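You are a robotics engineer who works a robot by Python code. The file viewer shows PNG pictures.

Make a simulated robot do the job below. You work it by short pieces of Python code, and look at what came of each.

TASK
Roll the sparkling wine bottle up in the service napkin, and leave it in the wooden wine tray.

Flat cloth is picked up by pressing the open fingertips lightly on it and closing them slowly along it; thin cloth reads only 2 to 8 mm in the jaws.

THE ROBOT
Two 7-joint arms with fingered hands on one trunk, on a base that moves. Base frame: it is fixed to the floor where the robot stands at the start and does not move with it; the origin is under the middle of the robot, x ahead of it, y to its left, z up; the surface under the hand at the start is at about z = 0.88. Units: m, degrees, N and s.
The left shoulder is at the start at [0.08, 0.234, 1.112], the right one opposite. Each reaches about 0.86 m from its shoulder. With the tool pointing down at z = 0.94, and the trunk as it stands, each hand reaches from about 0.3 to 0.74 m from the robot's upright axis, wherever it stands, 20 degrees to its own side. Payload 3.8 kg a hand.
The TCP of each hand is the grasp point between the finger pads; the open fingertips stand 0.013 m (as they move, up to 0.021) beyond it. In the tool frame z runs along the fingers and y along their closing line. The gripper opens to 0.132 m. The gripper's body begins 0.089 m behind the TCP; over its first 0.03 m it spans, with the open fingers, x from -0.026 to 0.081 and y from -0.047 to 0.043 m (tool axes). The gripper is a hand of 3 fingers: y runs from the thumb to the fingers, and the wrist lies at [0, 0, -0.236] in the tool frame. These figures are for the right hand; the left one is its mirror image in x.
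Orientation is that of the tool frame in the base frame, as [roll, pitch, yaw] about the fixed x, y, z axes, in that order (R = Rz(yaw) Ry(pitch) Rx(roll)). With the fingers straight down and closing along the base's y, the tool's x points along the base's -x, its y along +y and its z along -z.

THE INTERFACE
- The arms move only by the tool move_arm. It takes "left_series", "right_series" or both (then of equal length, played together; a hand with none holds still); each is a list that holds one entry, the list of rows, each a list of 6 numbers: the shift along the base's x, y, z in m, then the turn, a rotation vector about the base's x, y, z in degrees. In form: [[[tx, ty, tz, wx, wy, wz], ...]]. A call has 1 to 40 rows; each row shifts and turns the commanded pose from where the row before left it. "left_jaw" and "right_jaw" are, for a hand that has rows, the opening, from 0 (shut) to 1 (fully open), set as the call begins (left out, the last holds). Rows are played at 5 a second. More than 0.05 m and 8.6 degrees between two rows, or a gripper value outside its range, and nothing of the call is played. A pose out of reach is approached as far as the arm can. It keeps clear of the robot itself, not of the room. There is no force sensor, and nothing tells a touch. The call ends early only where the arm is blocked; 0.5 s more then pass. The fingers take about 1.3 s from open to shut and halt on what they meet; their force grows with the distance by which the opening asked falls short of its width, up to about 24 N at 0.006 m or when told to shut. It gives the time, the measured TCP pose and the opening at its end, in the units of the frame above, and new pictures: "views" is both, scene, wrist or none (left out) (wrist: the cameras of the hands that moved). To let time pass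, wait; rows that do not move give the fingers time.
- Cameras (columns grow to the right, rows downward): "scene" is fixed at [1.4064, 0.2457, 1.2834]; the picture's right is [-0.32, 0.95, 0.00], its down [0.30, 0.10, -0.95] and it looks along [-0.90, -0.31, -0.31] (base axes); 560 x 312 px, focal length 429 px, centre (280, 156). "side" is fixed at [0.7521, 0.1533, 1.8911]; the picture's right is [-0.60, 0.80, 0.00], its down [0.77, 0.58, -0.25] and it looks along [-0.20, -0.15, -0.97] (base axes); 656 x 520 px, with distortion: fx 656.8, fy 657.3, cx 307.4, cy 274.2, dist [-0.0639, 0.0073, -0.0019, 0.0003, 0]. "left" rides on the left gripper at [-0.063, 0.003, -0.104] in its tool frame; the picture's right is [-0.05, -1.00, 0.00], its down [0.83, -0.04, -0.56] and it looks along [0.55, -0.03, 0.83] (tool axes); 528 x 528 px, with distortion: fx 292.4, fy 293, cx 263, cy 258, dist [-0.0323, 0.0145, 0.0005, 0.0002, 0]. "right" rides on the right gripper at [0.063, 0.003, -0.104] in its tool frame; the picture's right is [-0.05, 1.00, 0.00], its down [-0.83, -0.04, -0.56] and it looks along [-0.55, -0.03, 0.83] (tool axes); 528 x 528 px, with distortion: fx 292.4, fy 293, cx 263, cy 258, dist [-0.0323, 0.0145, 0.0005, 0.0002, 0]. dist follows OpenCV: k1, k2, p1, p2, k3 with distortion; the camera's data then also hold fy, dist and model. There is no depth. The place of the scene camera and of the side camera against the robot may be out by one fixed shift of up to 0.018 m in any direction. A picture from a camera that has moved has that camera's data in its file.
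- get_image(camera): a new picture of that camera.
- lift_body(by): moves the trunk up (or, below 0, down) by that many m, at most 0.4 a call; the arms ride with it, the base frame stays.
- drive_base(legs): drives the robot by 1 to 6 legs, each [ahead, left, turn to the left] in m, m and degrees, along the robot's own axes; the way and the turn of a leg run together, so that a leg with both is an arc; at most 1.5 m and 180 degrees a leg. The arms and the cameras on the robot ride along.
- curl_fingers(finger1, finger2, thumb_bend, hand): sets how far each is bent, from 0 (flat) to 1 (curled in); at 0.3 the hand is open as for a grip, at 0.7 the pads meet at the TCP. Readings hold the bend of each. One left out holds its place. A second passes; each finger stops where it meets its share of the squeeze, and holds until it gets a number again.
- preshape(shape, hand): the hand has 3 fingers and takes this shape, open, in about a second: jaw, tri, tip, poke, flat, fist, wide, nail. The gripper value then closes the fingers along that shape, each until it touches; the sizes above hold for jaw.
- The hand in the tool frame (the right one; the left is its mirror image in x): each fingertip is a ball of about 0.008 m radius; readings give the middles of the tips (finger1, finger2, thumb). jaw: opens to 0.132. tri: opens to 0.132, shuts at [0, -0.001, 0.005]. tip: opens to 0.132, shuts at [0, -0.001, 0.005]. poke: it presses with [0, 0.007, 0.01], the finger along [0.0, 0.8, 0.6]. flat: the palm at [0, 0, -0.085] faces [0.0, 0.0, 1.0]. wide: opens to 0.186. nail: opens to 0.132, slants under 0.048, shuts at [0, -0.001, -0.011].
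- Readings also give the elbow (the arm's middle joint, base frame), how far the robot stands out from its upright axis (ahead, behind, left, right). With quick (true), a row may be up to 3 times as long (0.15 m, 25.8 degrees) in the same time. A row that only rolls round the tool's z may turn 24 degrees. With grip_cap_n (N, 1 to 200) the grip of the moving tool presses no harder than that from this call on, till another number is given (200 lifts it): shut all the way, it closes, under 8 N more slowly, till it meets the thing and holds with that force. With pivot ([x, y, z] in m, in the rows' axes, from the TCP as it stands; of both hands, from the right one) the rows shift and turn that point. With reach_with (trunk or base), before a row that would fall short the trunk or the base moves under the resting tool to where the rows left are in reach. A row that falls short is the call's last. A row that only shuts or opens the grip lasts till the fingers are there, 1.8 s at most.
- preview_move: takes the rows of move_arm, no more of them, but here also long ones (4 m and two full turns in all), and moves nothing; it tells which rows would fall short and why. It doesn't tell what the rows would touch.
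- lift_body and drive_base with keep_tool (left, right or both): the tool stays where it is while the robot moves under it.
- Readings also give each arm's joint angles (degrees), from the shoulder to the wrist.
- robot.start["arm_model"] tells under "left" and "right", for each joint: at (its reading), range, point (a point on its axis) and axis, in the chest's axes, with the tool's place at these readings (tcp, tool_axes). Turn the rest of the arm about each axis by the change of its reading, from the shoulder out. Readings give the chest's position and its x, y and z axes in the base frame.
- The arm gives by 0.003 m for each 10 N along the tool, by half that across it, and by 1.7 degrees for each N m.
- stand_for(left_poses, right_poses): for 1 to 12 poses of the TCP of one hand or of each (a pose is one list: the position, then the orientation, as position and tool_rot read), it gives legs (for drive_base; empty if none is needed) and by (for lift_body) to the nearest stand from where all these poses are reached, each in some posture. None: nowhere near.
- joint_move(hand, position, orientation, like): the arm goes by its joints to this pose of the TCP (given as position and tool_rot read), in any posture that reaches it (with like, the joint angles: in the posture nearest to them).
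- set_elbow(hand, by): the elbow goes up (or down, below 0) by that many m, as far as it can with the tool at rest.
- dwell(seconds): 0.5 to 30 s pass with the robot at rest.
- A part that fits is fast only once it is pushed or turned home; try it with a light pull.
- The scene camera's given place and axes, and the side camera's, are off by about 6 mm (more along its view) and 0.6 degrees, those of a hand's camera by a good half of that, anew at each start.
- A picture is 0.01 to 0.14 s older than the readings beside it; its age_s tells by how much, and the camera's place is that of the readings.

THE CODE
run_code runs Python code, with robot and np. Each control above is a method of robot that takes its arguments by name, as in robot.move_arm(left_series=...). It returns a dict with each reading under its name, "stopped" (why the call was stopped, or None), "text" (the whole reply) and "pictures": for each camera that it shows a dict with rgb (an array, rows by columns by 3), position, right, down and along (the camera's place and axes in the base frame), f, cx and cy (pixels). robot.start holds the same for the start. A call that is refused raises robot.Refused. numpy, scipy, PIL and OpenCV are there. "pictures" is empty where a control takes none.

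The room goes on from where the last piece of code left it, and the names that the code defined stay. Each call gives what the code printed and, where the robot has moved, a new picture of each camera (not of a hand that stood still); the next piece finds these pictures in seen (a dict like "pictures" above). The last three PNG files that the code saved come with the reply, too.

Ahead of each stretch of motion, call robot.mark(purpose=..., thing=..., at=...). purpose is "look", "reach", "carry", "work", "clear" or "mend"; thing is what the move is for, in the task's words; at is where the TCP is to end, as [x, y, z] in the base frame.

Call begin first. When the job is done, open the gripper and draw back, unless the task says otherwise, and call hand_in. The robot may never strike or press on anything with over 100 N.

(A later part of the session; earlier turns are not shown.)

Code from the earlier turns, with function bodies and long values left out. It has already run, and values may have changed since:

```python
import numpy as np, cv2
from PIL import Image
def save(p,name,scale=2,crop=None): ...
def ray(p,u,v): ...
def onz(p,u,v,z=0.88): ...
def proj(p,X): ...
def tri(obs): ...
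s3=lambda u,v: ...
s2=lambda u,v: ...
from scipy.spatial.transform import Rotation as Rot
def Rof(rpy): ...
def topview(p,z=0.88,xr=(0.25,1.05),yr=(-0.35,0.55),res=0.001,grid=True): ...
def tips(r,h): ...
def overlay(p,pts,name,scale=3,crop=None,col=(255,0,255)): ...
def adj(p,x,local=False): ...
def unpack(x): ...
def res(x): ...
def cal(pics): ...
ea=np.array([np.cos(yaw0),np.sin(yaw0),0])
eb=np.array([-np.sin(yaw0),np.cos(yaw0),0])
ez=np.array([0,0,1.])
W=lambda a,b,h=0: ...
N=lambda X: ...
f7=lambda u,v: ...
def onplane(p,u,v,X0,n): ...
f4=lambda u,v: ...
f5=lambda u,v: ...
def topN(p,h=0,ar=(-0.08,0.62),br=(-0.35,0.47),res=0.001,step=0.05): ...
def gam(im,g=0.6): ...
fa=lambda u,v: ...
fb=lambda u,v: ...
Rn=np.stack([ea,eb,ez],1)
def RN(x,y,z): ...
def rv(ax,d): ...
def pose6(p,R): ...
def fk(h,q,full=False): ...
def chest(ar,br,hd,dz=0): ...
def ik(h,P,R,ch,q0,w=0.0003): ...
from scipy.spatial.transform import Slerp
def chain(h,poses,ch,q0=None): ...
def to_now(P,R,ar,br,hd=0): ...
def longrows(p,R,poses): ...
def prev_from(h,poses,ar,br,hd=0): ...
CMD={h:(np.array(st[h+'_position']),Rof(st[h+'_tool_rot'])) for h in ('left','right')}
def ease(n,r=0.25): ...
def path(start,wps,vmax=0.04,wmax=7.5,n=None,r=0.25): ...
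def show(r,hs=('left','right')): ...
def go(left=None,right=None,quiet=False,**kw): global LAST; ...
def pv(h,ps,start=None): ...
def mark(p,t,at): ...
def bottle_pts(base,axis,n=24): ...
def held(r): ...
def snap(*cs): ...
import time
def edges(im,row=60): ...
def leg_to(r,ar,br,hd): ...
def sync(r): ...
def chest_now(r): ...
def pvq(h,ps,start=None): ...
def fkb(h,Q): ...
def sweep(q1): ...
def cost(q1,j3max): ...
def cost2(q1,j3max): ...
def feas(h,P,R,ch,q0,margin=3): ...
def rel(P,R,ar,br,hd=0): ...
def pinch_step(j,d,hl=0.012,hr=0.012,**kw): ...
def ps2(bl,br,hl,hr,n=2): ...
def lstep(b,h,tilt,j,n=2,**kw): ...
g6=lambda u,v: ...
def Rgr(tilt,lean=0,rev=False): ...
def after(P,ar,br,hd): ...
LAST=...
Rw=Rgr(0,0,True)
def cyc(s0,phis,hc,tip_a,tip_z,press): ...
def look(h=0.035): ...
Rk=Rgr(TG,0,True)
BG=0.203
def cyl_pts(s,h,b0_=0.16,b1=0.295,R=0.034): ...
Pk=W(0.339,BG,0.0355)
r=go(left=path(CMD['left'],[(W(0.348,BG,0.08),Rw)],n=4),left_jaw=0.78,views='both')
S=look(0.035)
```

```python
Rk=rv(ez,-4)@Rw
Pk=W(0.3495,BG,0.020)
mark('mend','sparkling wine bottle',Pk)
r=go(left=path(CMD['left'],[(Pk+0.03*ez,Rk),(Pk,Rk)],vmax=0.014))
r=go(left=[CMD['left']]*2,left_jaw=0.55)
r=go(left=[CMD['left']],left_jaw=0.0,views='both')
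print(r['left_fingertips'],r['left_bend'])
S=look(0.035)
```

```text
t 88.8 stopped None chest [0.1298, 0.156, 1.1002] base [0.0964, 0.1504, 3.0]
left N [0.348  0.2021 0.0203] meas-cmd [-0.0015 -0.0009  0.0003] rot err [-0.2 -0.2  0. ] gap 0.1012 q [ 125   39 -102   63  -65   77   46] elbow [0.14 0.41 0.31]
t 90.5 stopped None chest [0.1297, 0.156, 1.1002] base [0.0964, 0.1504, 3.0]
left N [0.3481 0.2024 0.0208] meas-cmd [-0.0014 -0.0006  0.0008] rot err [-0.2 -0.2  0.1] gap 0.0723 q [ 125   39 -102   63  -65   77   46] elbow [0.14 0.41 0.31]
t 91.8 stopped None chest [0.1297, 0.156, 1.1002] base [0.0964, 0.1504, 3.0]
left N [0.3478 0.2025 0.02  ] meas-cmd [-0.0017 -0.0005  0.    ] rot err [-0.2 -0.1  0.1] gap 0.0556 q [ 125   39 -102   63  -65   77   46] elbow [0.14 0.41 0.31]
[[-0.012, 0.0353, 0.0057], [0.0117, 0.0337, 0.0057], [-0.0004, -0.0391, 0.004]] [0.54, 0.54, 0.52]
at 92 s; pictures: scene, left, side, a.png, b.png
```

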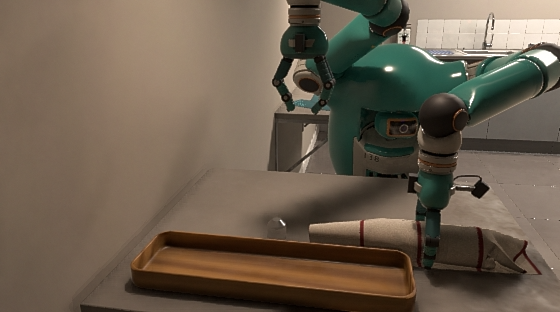

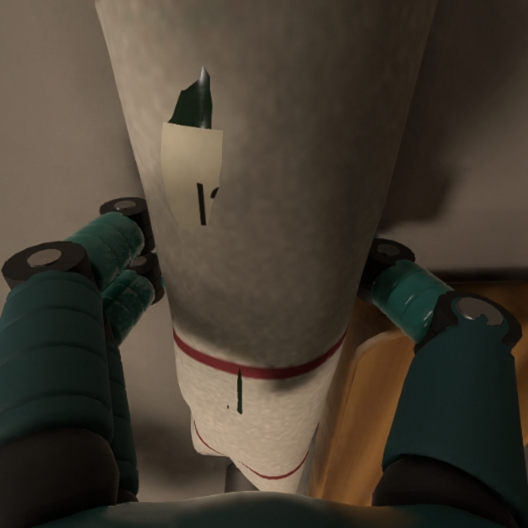

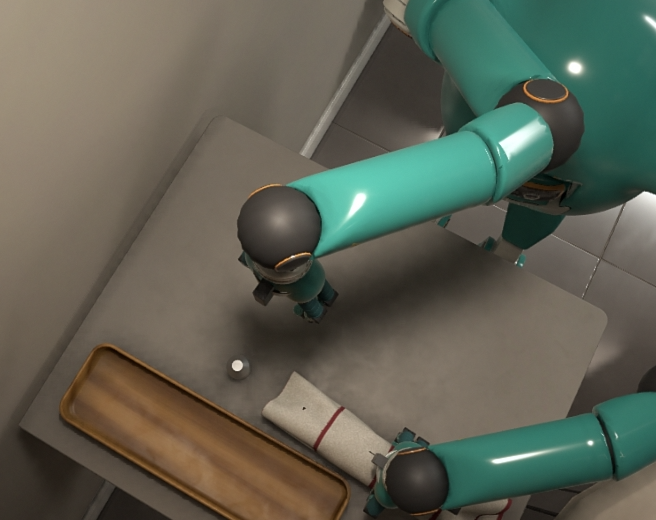

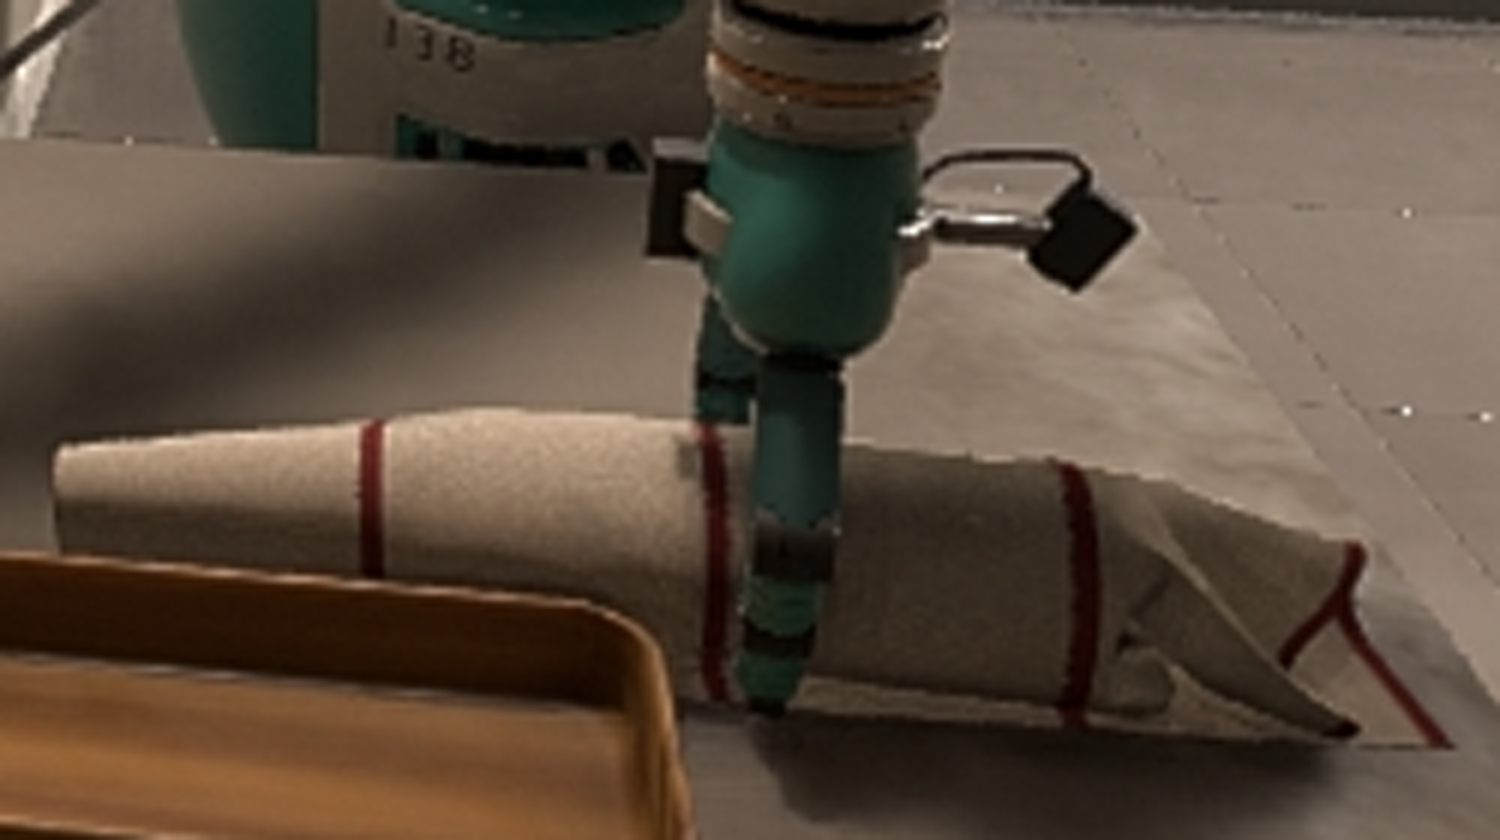

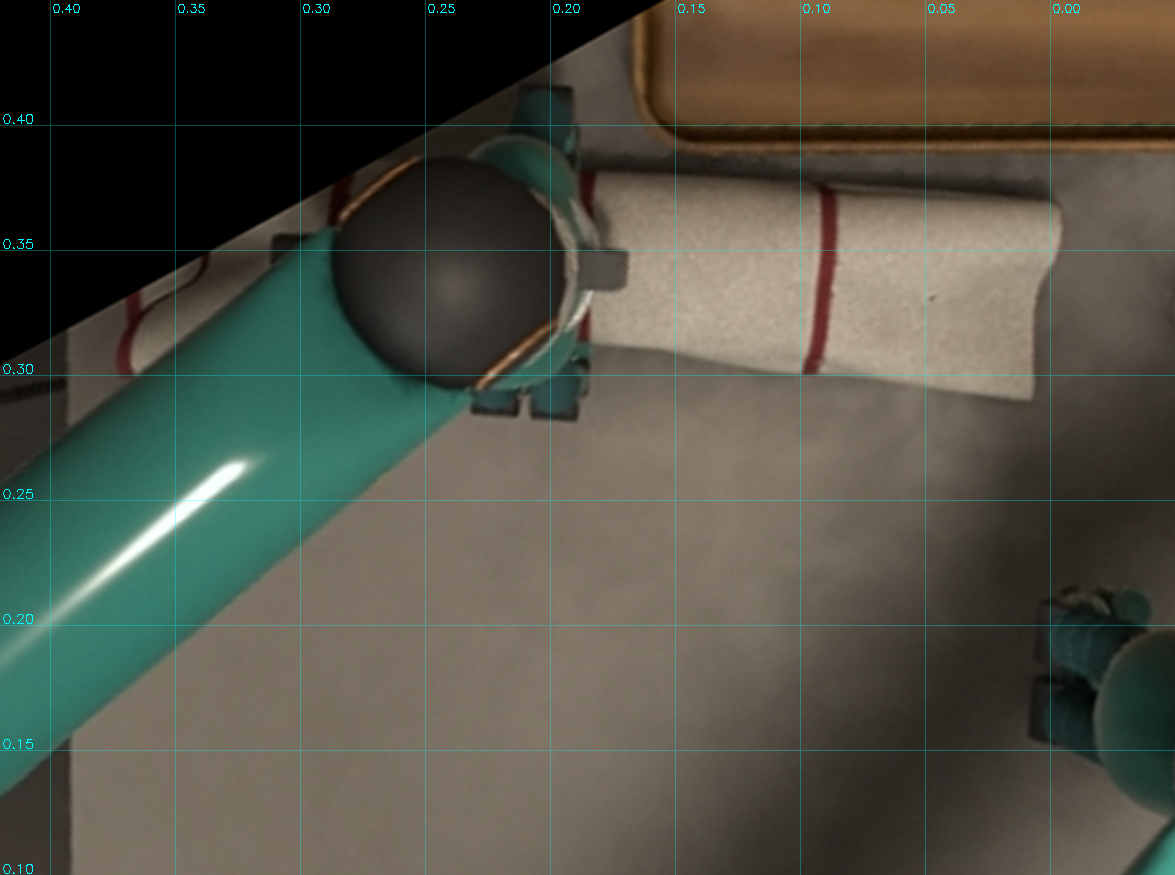

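```python
mark('carry','sparkling wine bottle',W(0.45,-0.03,0.028))
r=go(left=path(CMD['left'],[(Pk+0.022*ez,Rk)],vmax=0.005),views='both')
print(r['left_fingertips'],r['left_bend'])
S=look(0.057)
```

```text
t 93.9 stopped None chest [0.1303, 0.1561, 1.1002] base [0.0964, 0.1504, 3.0]
left N [0.35   0.2027 0.0404] meas-cmd [ 0.0005 -0.0003 -0.0016] rot err [-0.1  0.   0.1] gap 0.0573 q [ 127   40 -101   62  -65   80   45] elbow [0.14 0.41 0.32]
[[-0.0118, 0.0287, 0.0062], [0.0117, 0.0297, 0.0055], [0.0004, -0.048, 0.0039]] [0.57, 0.56, 0.47]
at 94 s; pictures: scene, left, side, a.png, b.png
```

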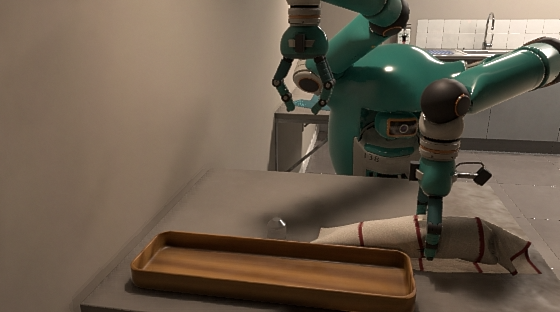

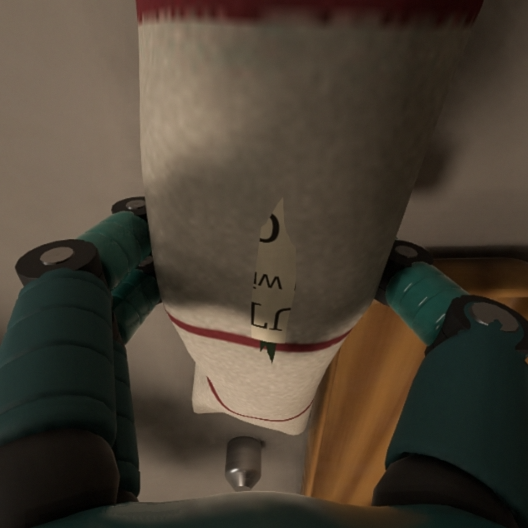

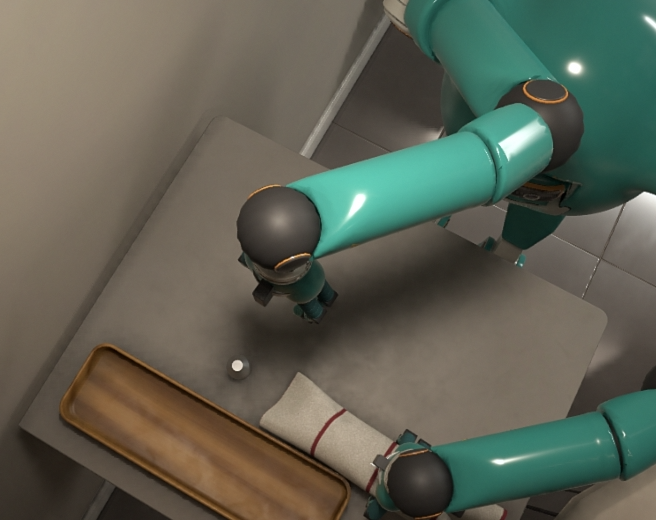

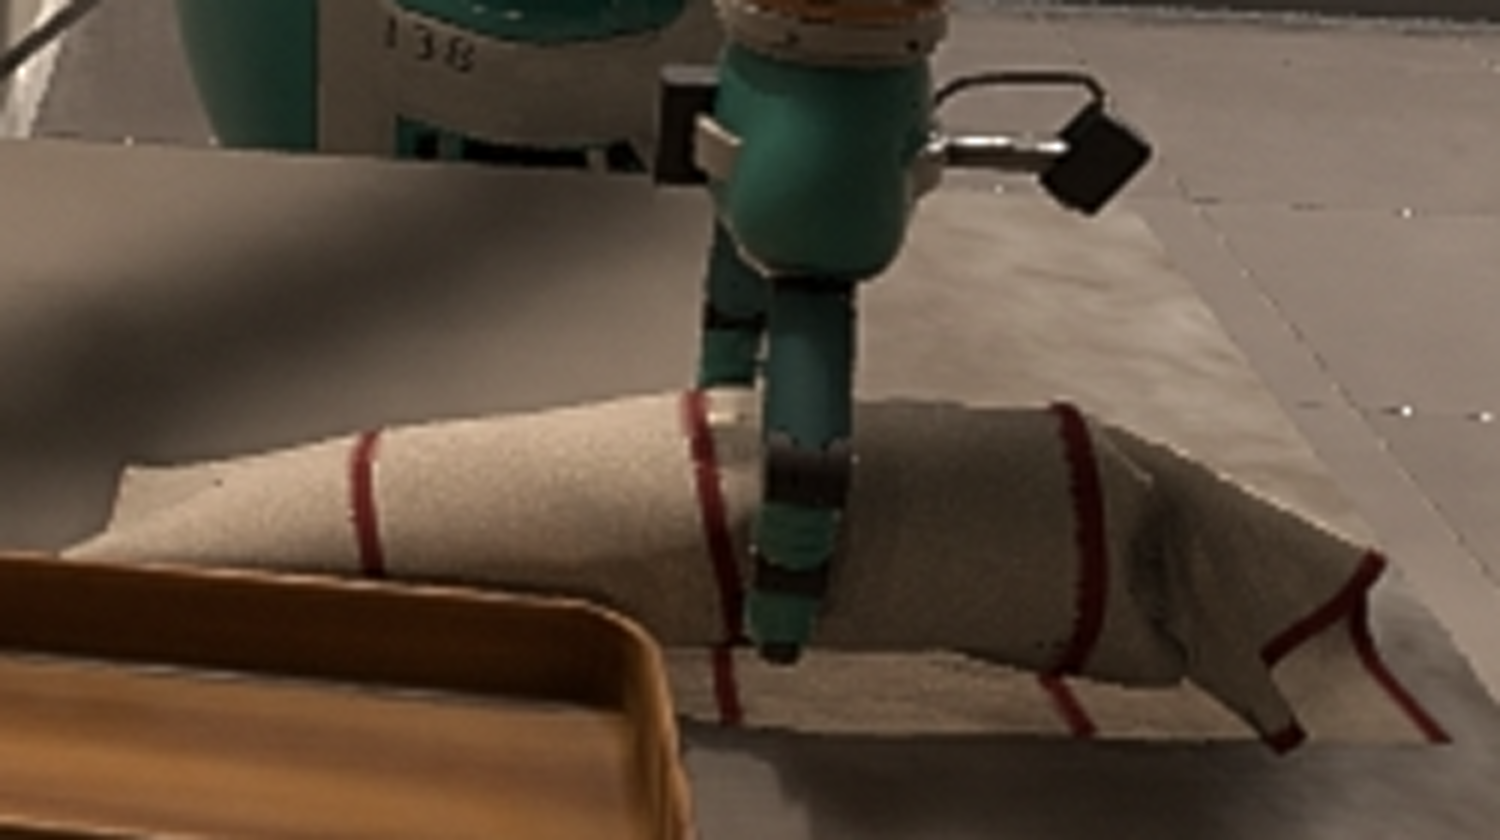

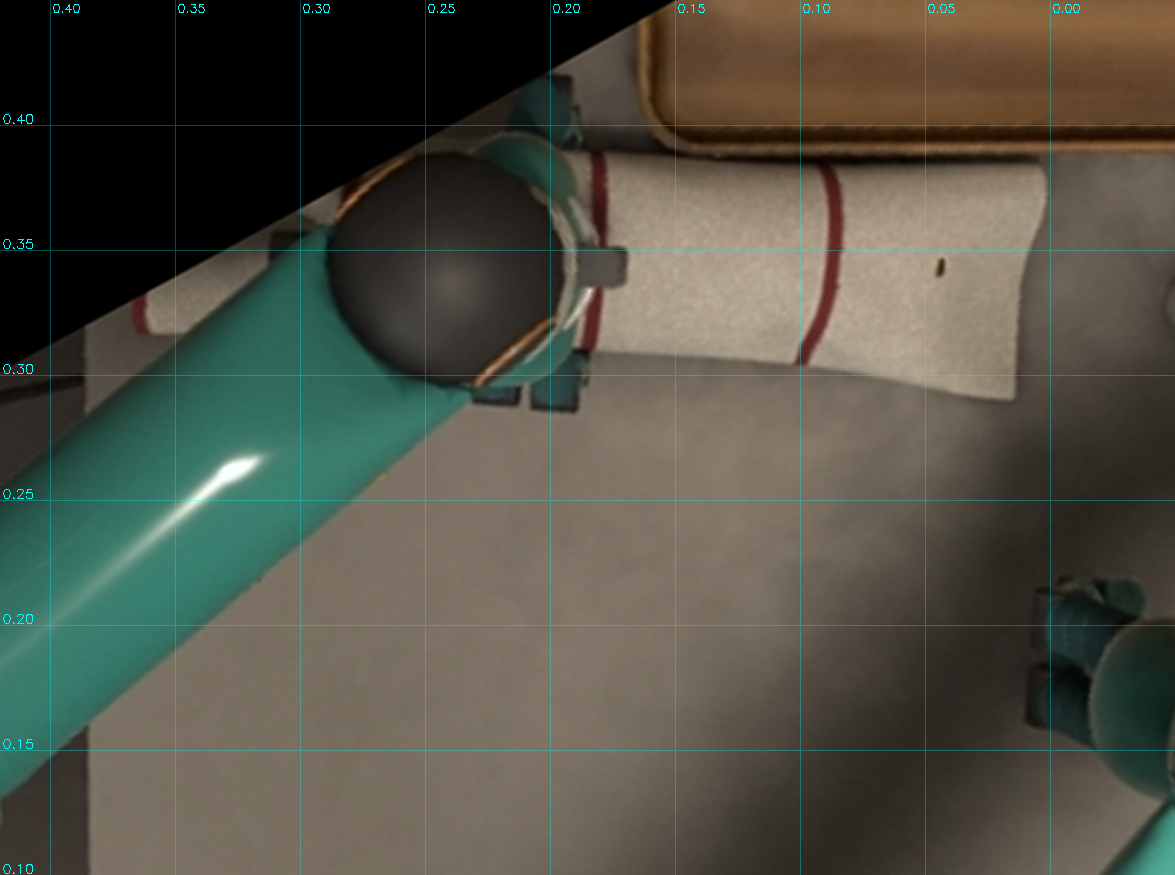

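```python
S0=S;time.sleep(2.0);S=snap('scene','side','left')
rr=robot.get_image(camera='scene');print({k:v for k,v in rr.items() if k not in('pictures','text')})
im=[cv2.resize(gam(x['scene']['rgb'],0.7)[200:290,295:555],None,fx=6,fy=6,interpolation=cv2.INTER_CUBIC) for x in (S0,S)]
Image.fromarray(np.vstack(im)).save('a.png')
g7=lambda u,v:(300+(u+.5)/6-.5,150+(v+.5)/6-.5)
def atA(p,uv,a): return N(onplane(p,*uv,W(a,0,0),ea))
for nm,uv in dict(cork=(217,482),s1top=(372,432),s2top=(695,392),s3top=(1062,404),s3bot=(1070,676),s2bot=(730,645)).items(): print(nm,atA(S0['scene'],g7(*uv),0.35))
print('before');
for nm,uv in dict(s1top=(372,423),s2top=(707,423),s3top=(1062,461),s3bot=(1075,707)).items(): print(nm,atA(S0['scene'],g7(*uv),0.345))
```

```text
{'stopped': None, 'taken': ''}
cork [0.35   0.0449 0.04  ]
s1top [0.35   0.0893 0.0606]
s2top [0.35   0.1783 0.0812]
s3top [0.35   0.2755 0.0859]
s3bot [0.35   0.2889 0.0007]
s2bot [0.35   0.1955 0.0007]
before
s1top [0.345  0.0892 0.061 ]
s2top [0.345  0.1832 0.0693]
s3top [0.345  0.2793 0.066 ]
s3bot [ 0.345   0.2931 -0.0123]
at 97 s; pictures: a.png
```

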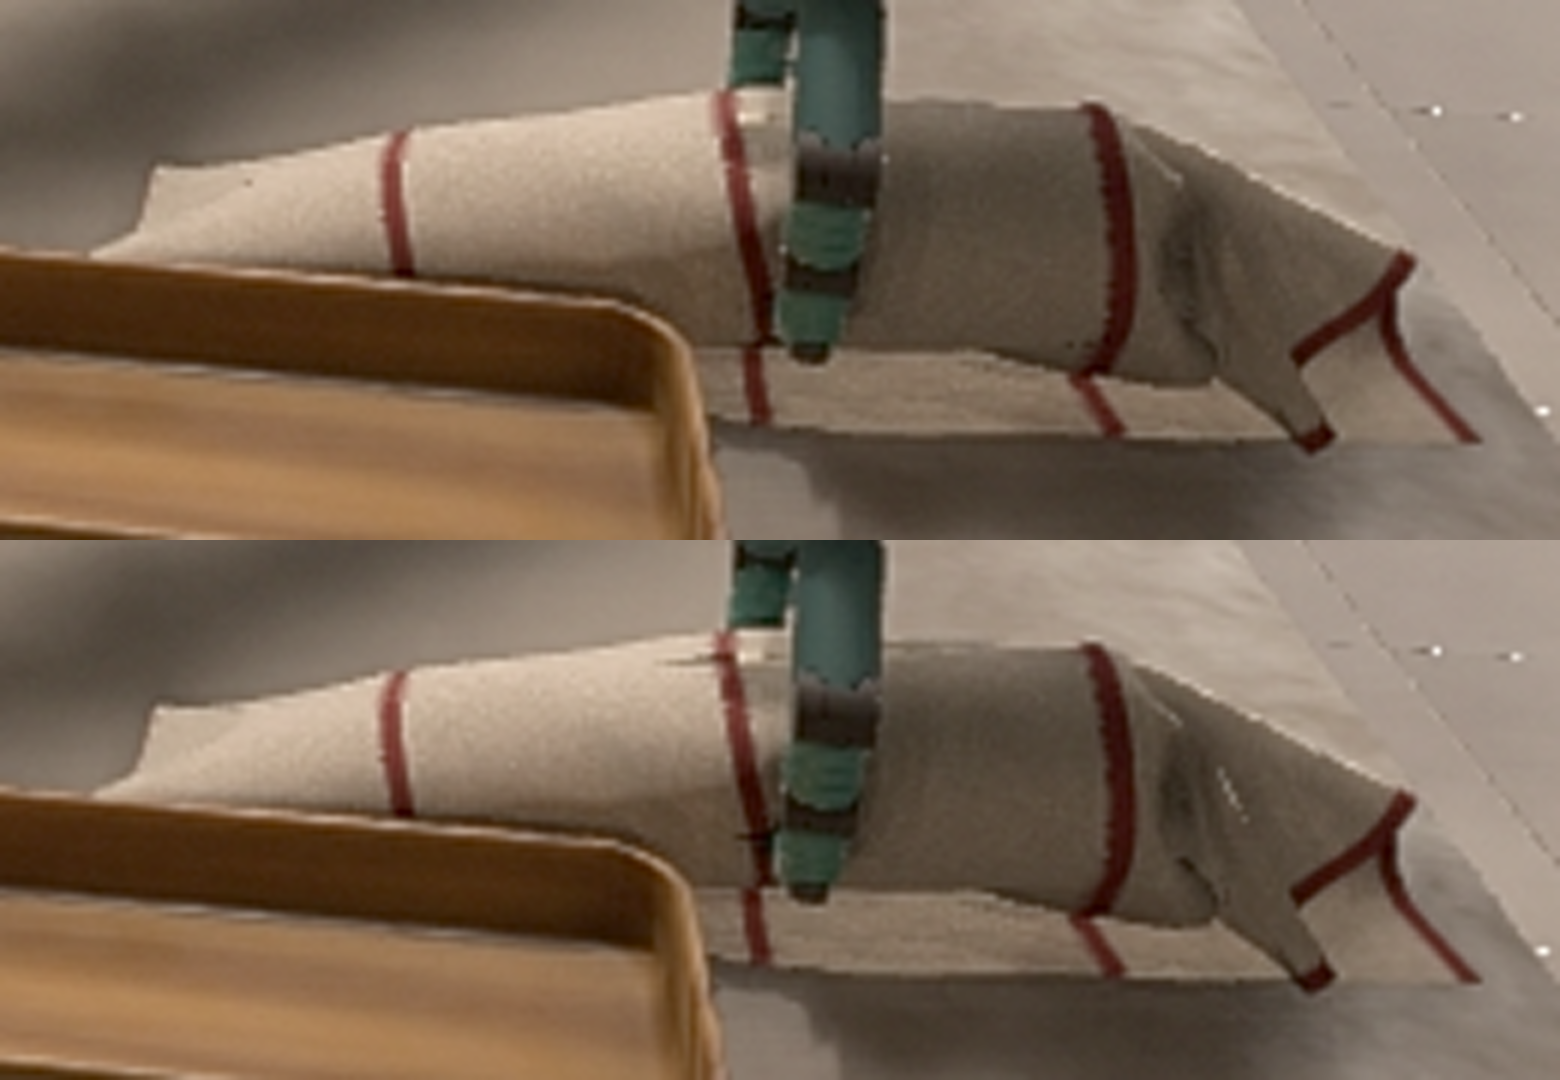

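```python
r=go(left=path(CMD['left'],[(Pk+0.04*ez-0.003*ea,Rk)],vmax=0.005),views='both')
print(r['left_fingertips'],r['left_bend'])
S=look(0.07)
```

```text
t 100.8 stopped None chest [0.1303, 0.1561, 1.1002] base [0.0964, 0.1504, 3.0]
left N [0.347  0.2024 0.0601] meas-cmd [ 0.0005 -0.0006  0.0001] rot err [-0.1 -0.1  0. ] gap 0.0571 q [ 128   40 -100   62  -64   82   46] elbow [0.13 0.41 0.33]
[[-0.0118, 0.0287, 0.0062], [0.0117, 0.0297, 0.0055], [0.0004, -0.048, 0.0039]] [0.57, 0.56, 0.48]
at 101 s; pictures: scene, left, side, a.png, b.png
```

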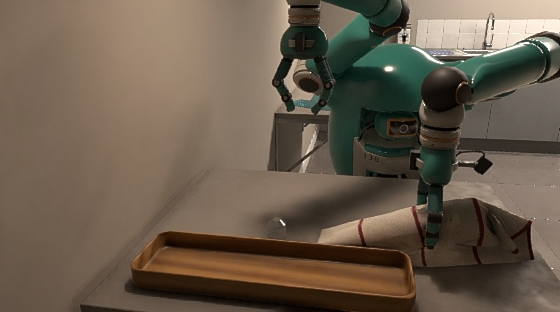

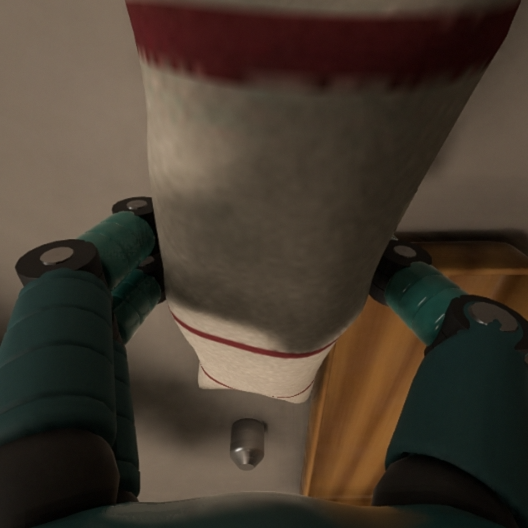

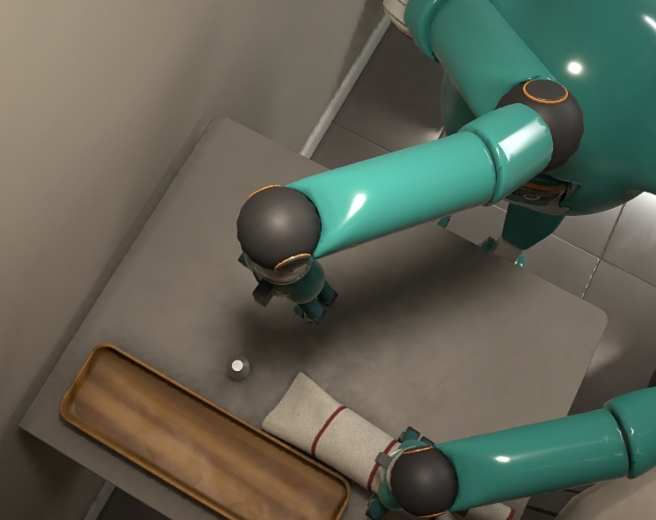

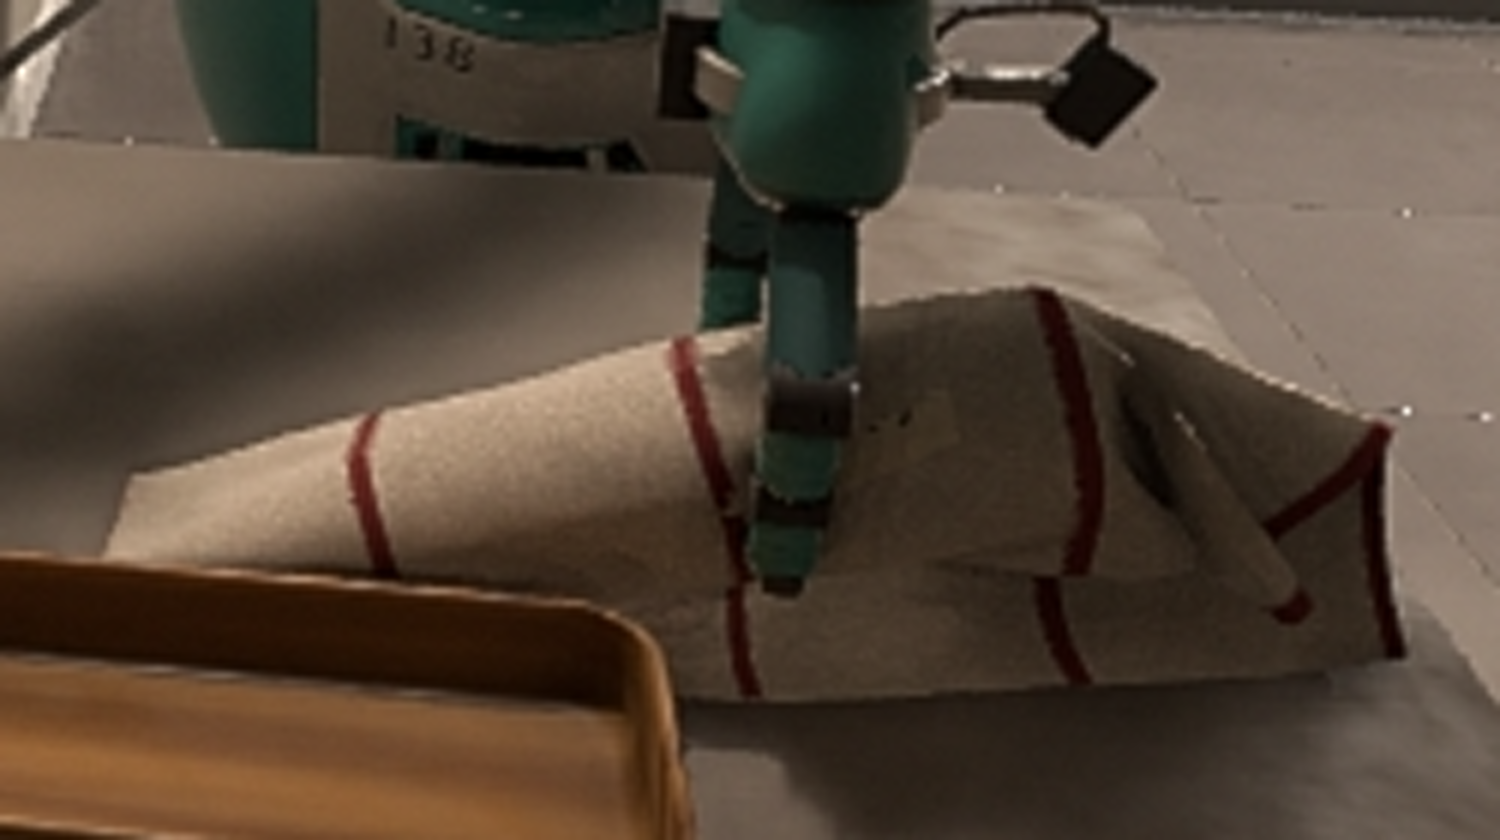

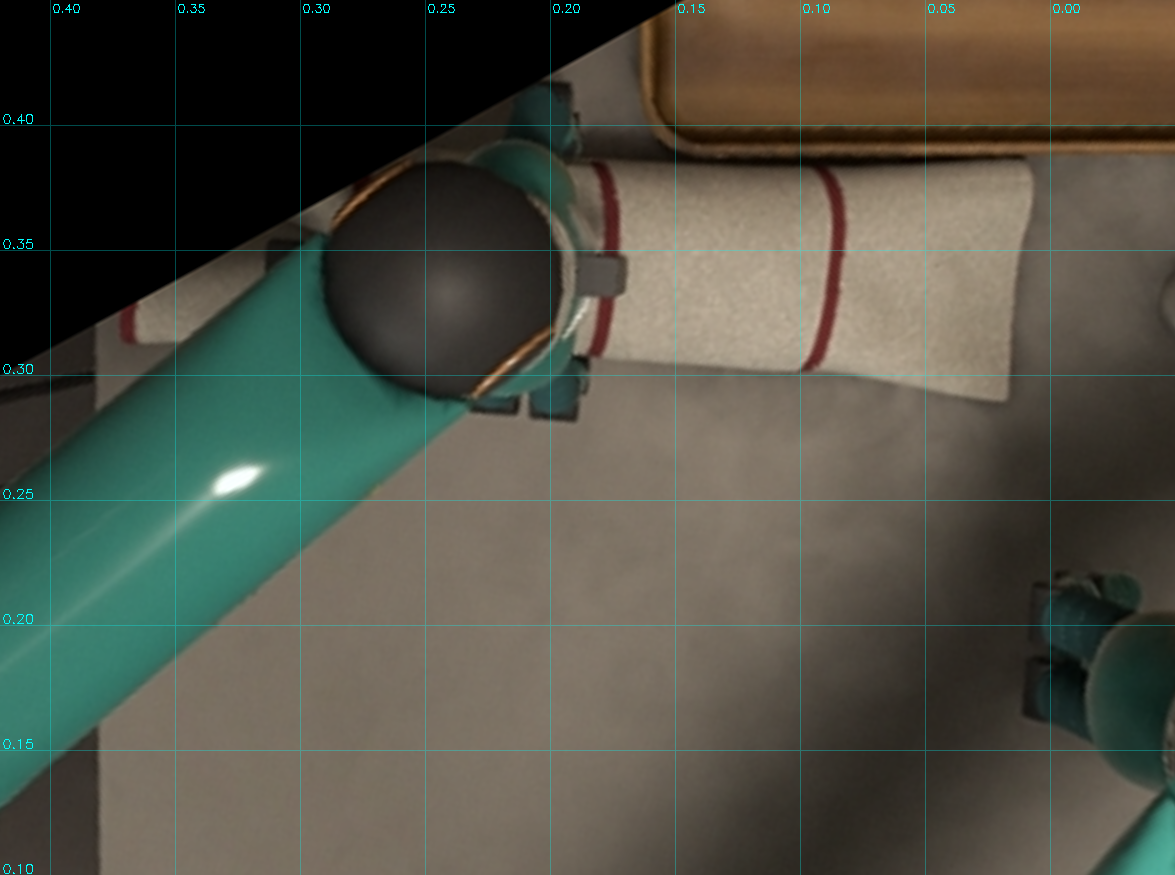

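```python
for nm,uv in dict(s1top=(372,414),s2top=(682,338),mid=(900,308),s3top=(1045,290)).items(): print(nm,atA(S['scene'],g7(*uv),0.345))
Rr=rv(ez,-3)@rv(ea,14)@Rw
print(Rn.T@Rr)
Pn=W(0.33,0.086,0.038)
sl=Slerp([0,1],Rot.from_matrix([CMD['right'][1],Rr]))
pr=path(CMD['right'],[(W(0.30,0.035,0.17),sl(0.7).as_matrix()),(Pn-0.06*Rr[:,2],Rr)])
n=len(pr);print(n)
Pl=CMD['left'][0]-0.02*ea
pl=path(CMD['left'],[(Pl,Rk)],n=n)
rr=robot.preview_move(left_series=[longrows(*CMD['left'],pl+[pl[-1],(Pl+0.06*ez,Rk)])],right_series=[longrows(*CMD['right'],pr+[(Pn,Rr),(Pn+0.09*ez,Rr)])]);print(rr['text'])
for ar,br,hd in [(-0.25,0.06,-8),(-0.245,0.05,-8),(-0.24,0.06,-10)]:
  for tau in (-8,-14):
    c=chest(ar,br,hd)
    ql,e1,_,el1=feas('left',W(0.447,-0.025,0.03),rv(eb,tau)@Rw,c,LAST['left_joint angles'])
    qr,e2,_,el2=feas('right',W(0.454,-0.145,0.04),rv(eb,tau)@rv(ea,10)@Rw,c,[132,6,126,45,69,96,-20])
    print(ar,br,hd,tau,round(e1,3),np.round(ql),round(e2,3),np.round(qr),np.round(el1,2),np.round(el2,2))
```

```text
s1top [0.345  0.089  0.0639]
s2top [0.345  0.174  0.0953]
mid [0.345  0.2312 0.1092]
s3top [0.345  0.2681 0.1175]
[[-0.0508 -0.9986  0.0127]
 [-0.969   0.0523  0.2416]
 [-0.2419  0.     -0.9703]]
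15
every row is in reach
left fingertips at the last pose, as now bent (base frame): [[0.658, 0.276, 0.994], [0.658, 0.252, 0.994], [0.735, 0.269, 0.996]]
right fingertips at the last pose, as now bent (base frame): [[0.683, 0.138, 1.0], [0.681, 0.161, 1.006], [0.733, 0.153, 1.004]]
-0.25 0.06 -8 -8 0.01 [122.  10. -96.  11. -72.  83.  35.] 0.004 [121.  14. 122.  11.  84.  84.  -7.] [0.14 0.13 0.25] [ 0.12 -0.18  0.25]
-0.25 0.06 -8 -14 0.0 [ 124.   15. -103.   26.  -69.   75.   44.] 0.0 [129.   4. 131.  37.  81.  75. -23.] [0.15 0.16 0.27] [ 0.11 -0.12  0.28]
-0.245 0.05 -8 -8 0.004 [122.  10. -97.  11. -71.  83.  34.] 0.001 [121.  13. 124.  11.  82.  85.  -6.] [0.15 0.12 0.25] [ 0.12 -0.19  0.25]
-0.245 0.05 -8 -14 0.0 [ 125.   21. -104.   36.  -70.   73.   48.] 0.0 [131.   2. 131.  41.  81.  75. -24.] [0.16 0.17 0.28] [ 0.11 -0.11  0.28]
-0.24 0.06 -10 -8 0.0 [ 123.   15. -102.   19.  -66.   82.   39.] 0.003 [121.  12. 120.  11.  86.  85.  -7.] [0.17 0.14 0.26] [ 0.12 -0.18  0.25]
-0.24 0.06 -10 -14 0.0 [ 126.   24. -104.   42.  -71.   72.   52.] 0.0 [130.   2. 132.  39.  81.  75. -23.] [0.18 0.18 0.29] [ 0.11 -0.11  0.28]
at 104 s; pictures: scene, side
```

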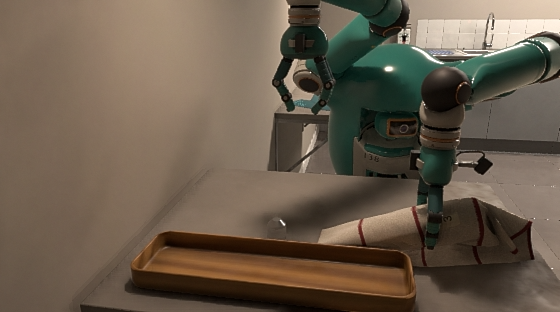

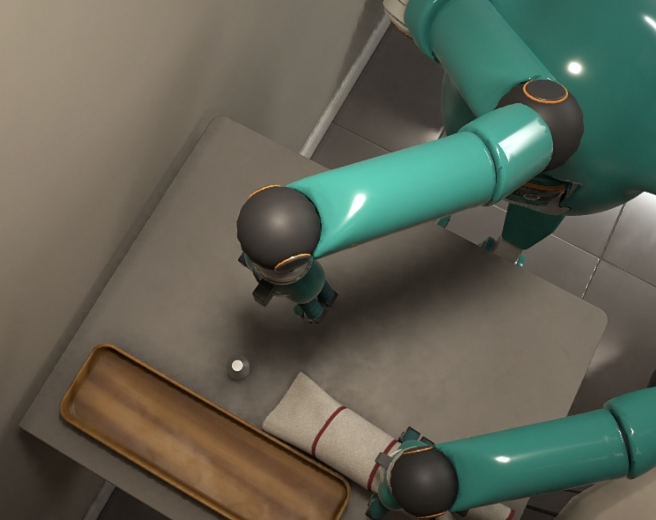

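```python
mark('mend','sparkling wine bottle',Pn)
r=go(left=pl,right=pr,right_jaw=0.46,views='both')
print(r['left_fingertips'],r['right_fingertips'])
S=snap('side','scene','left','right')
save(S['scene'],'a.png',6,(300,150,550,290))
Image.fromarray(topN(S['side'],0.04,ar=(0.2,0.45),br=(-0.05,0.42),res=0.0004)).save('b.png')
def axis_pts(P,d):
    d=np.array(d)/np.linalg.norm(d);return bottle_pts(P-0.09*d,d)
d0=-eb*np.cos(np.radians(13.3))-ez*np.sin(np.radians(13.3))-0.06*ea
overlay(S['right'],axis_pts(W(0.336,0.2024,0.067),d0),'c.png',2);
```

```text
t 107.8 stopped None chest [0.1314, 0.1555, 1.0992] base [0.0964, 0.1504, 3.0]
left N [0.3272 0.2032 0.0595] meas-cmd [ 0.0007  0.0002 -0.0005] rot err [-0.2  0.   0.1] gap 0.0565 q [ 130   43 -101   70  -65   80   50] elbow [0.13 0.43 0.33]
right N [0.3296 0.0718 0.0968] meas-cmd [0.0004 0.0003 0.0006] rot err [-0.1 -0.4 -0.2] gap 0.0603 q [145 -11 129  65  84  92 -20] elbow [0.04 0.11 0.33]
[[-0.0118, 0.0287, 0.0062], [0.012, 0.0308, 0.0059], [-0.0004, -0.0468, 0.0039]] [[0.0122, 0.0376, 0.0048], [-0.012, 0.0379, 0.0055], [-0.0002, -0.0389, 0.0036]]
at 108 s; pictures: scene, right, left, side, a.png, b.png, c.png
```

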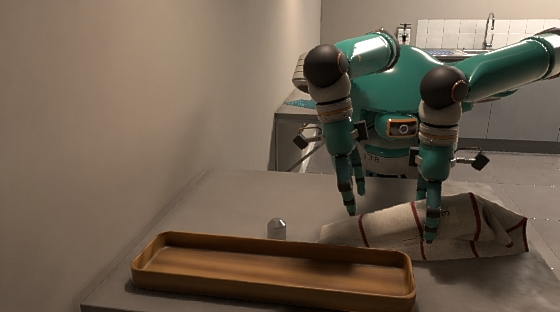

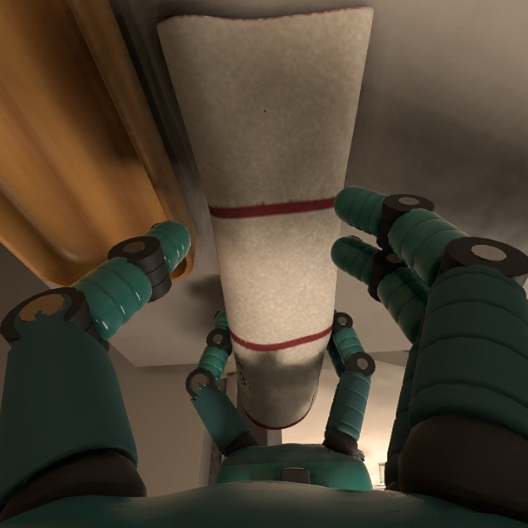

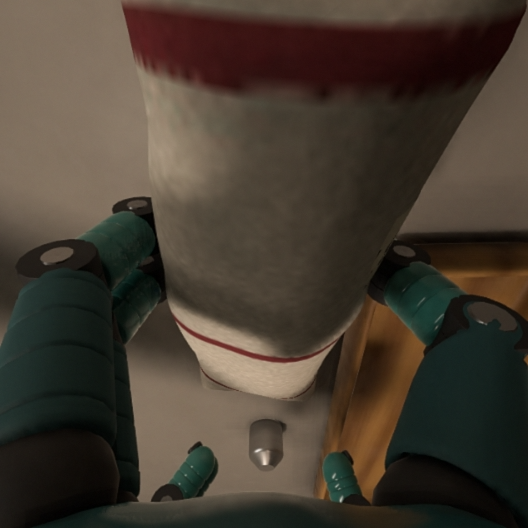

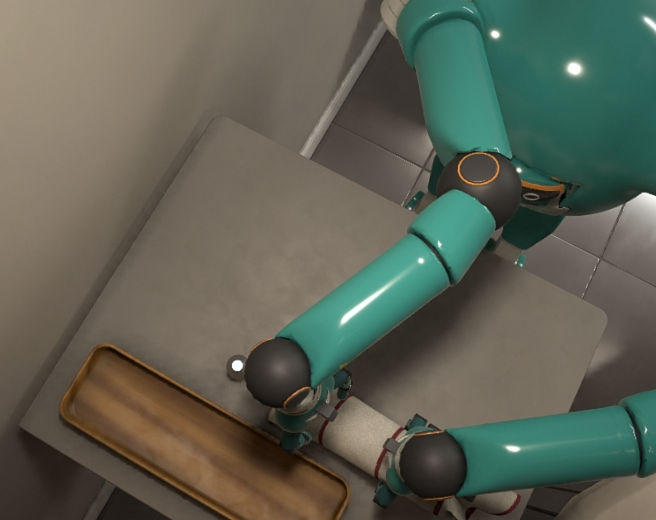

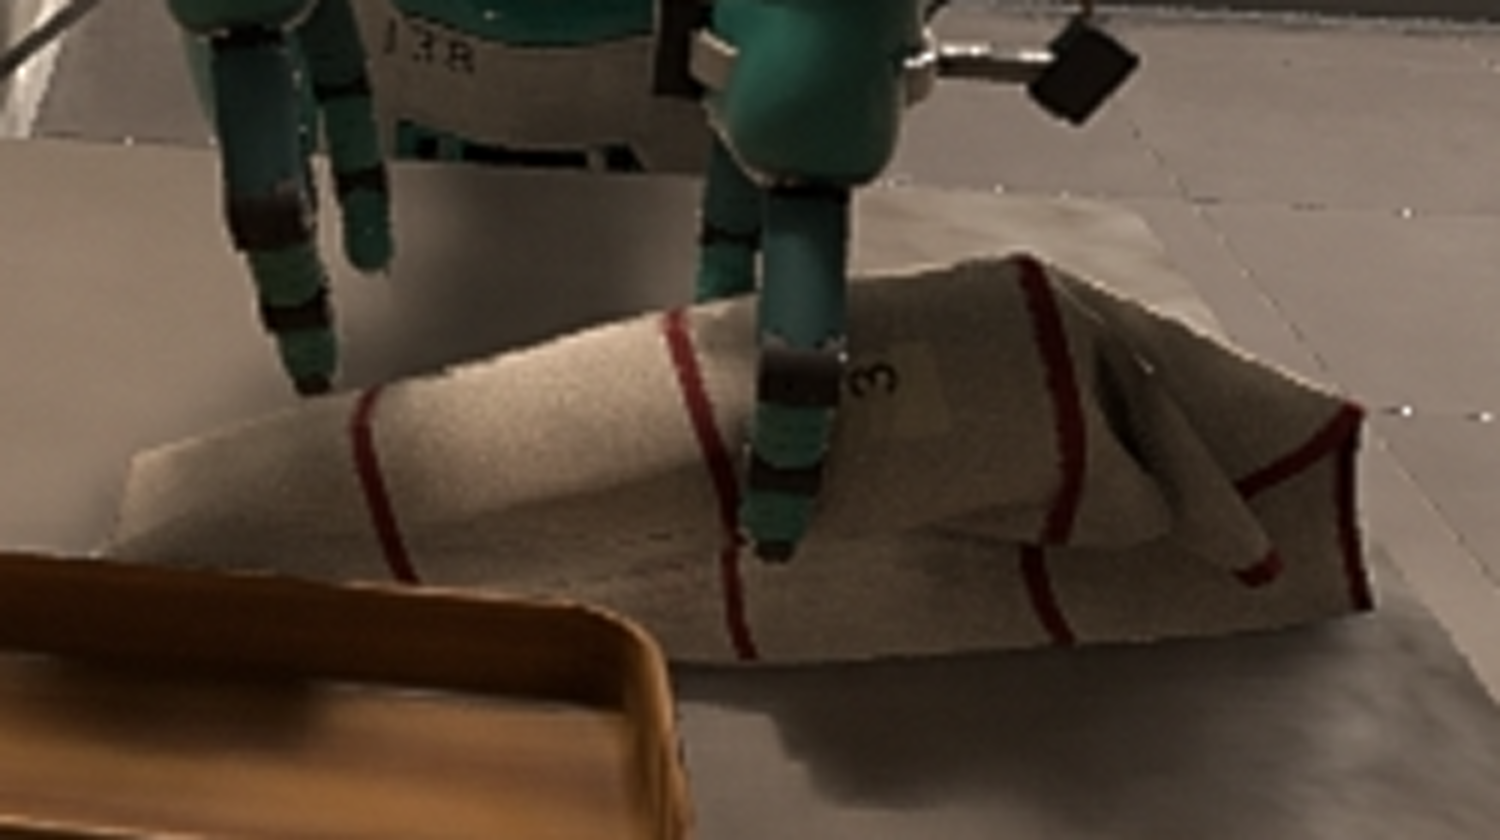

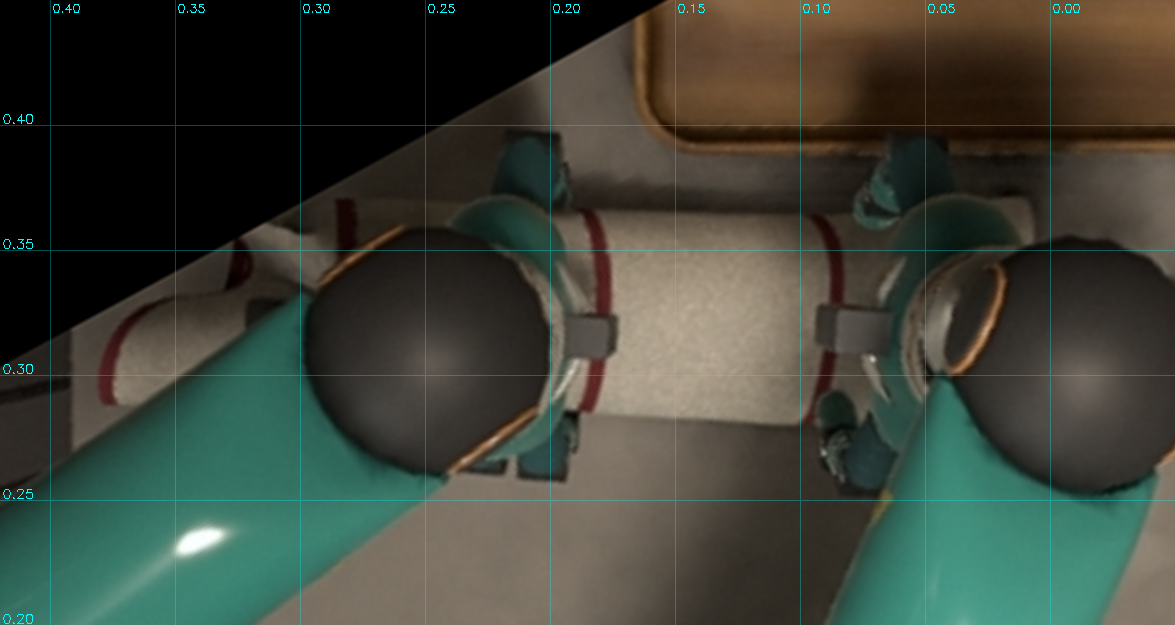

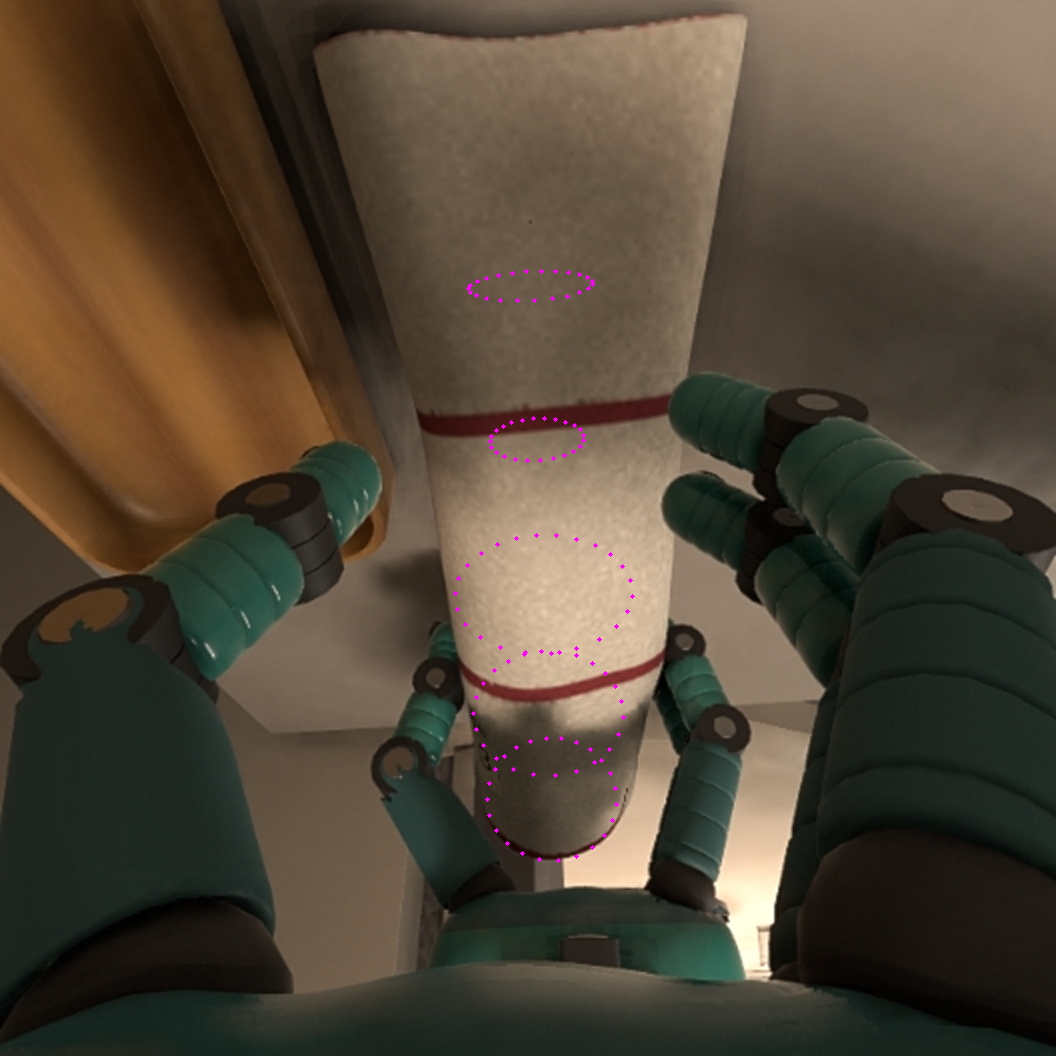

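```python
Pn=W(0.3285,0.0866,0.035)
mark('mend','sparkling wine bottle',Pn)
r=go(right=path(CMD['right'],[(Pn,Rr)],vmax=0.013),right_jaw=0.57)
r=go(right=[CMD['right']],right_jaw=0.0,grip_cap_n=14,views='both')
print(r['left_fingertips'],r['right_fingertips'],r['left_finger_gap'])
S=snap('scene')
save(S['scene'],'a.png',6,(300,150,550,290))
```

```text
t 109.7 stopped None chest [0.1313, 0.1555, 1.0992] base [0.0964, 0.1504, 3.0]
right N [0.329  0.0867 0.0342] meas-cmd [ 0.0005  0.0001 -0.0008] rot err [-0.2 -0.3 -0.1] gap 0.0747 q [140 -15 131  67  87  87 -22] elbow [0.04 0.12 0.3 ]
t 110.5 stopped None chest [0.1313, 0.1554, 1.0992] base [0.0964, 0.1504, 3.0]
right N [0.3292 0.0865 0.0347] meas-cmd [ 0.0007 -0.0001 -0.0003] rot err [-0.2 -0.3 -0.1] gap 0.0593 q [140 -15 131  67  87  87 -22] elbow [0.04 0.12 0.3 ]
[[-0.0123, 0.028, 0.006], [0.012, 0.0308, 0.0059], [-0.0004, -0.0468, 0.0039]] [[0.0124, 0.0381, 0.0055], [-0.0114, 0.0383, 0.0049], [0.0, -0.0393, 0.004]] 0.0562
at 111 s; pictures: scene, right, side, a.png
```

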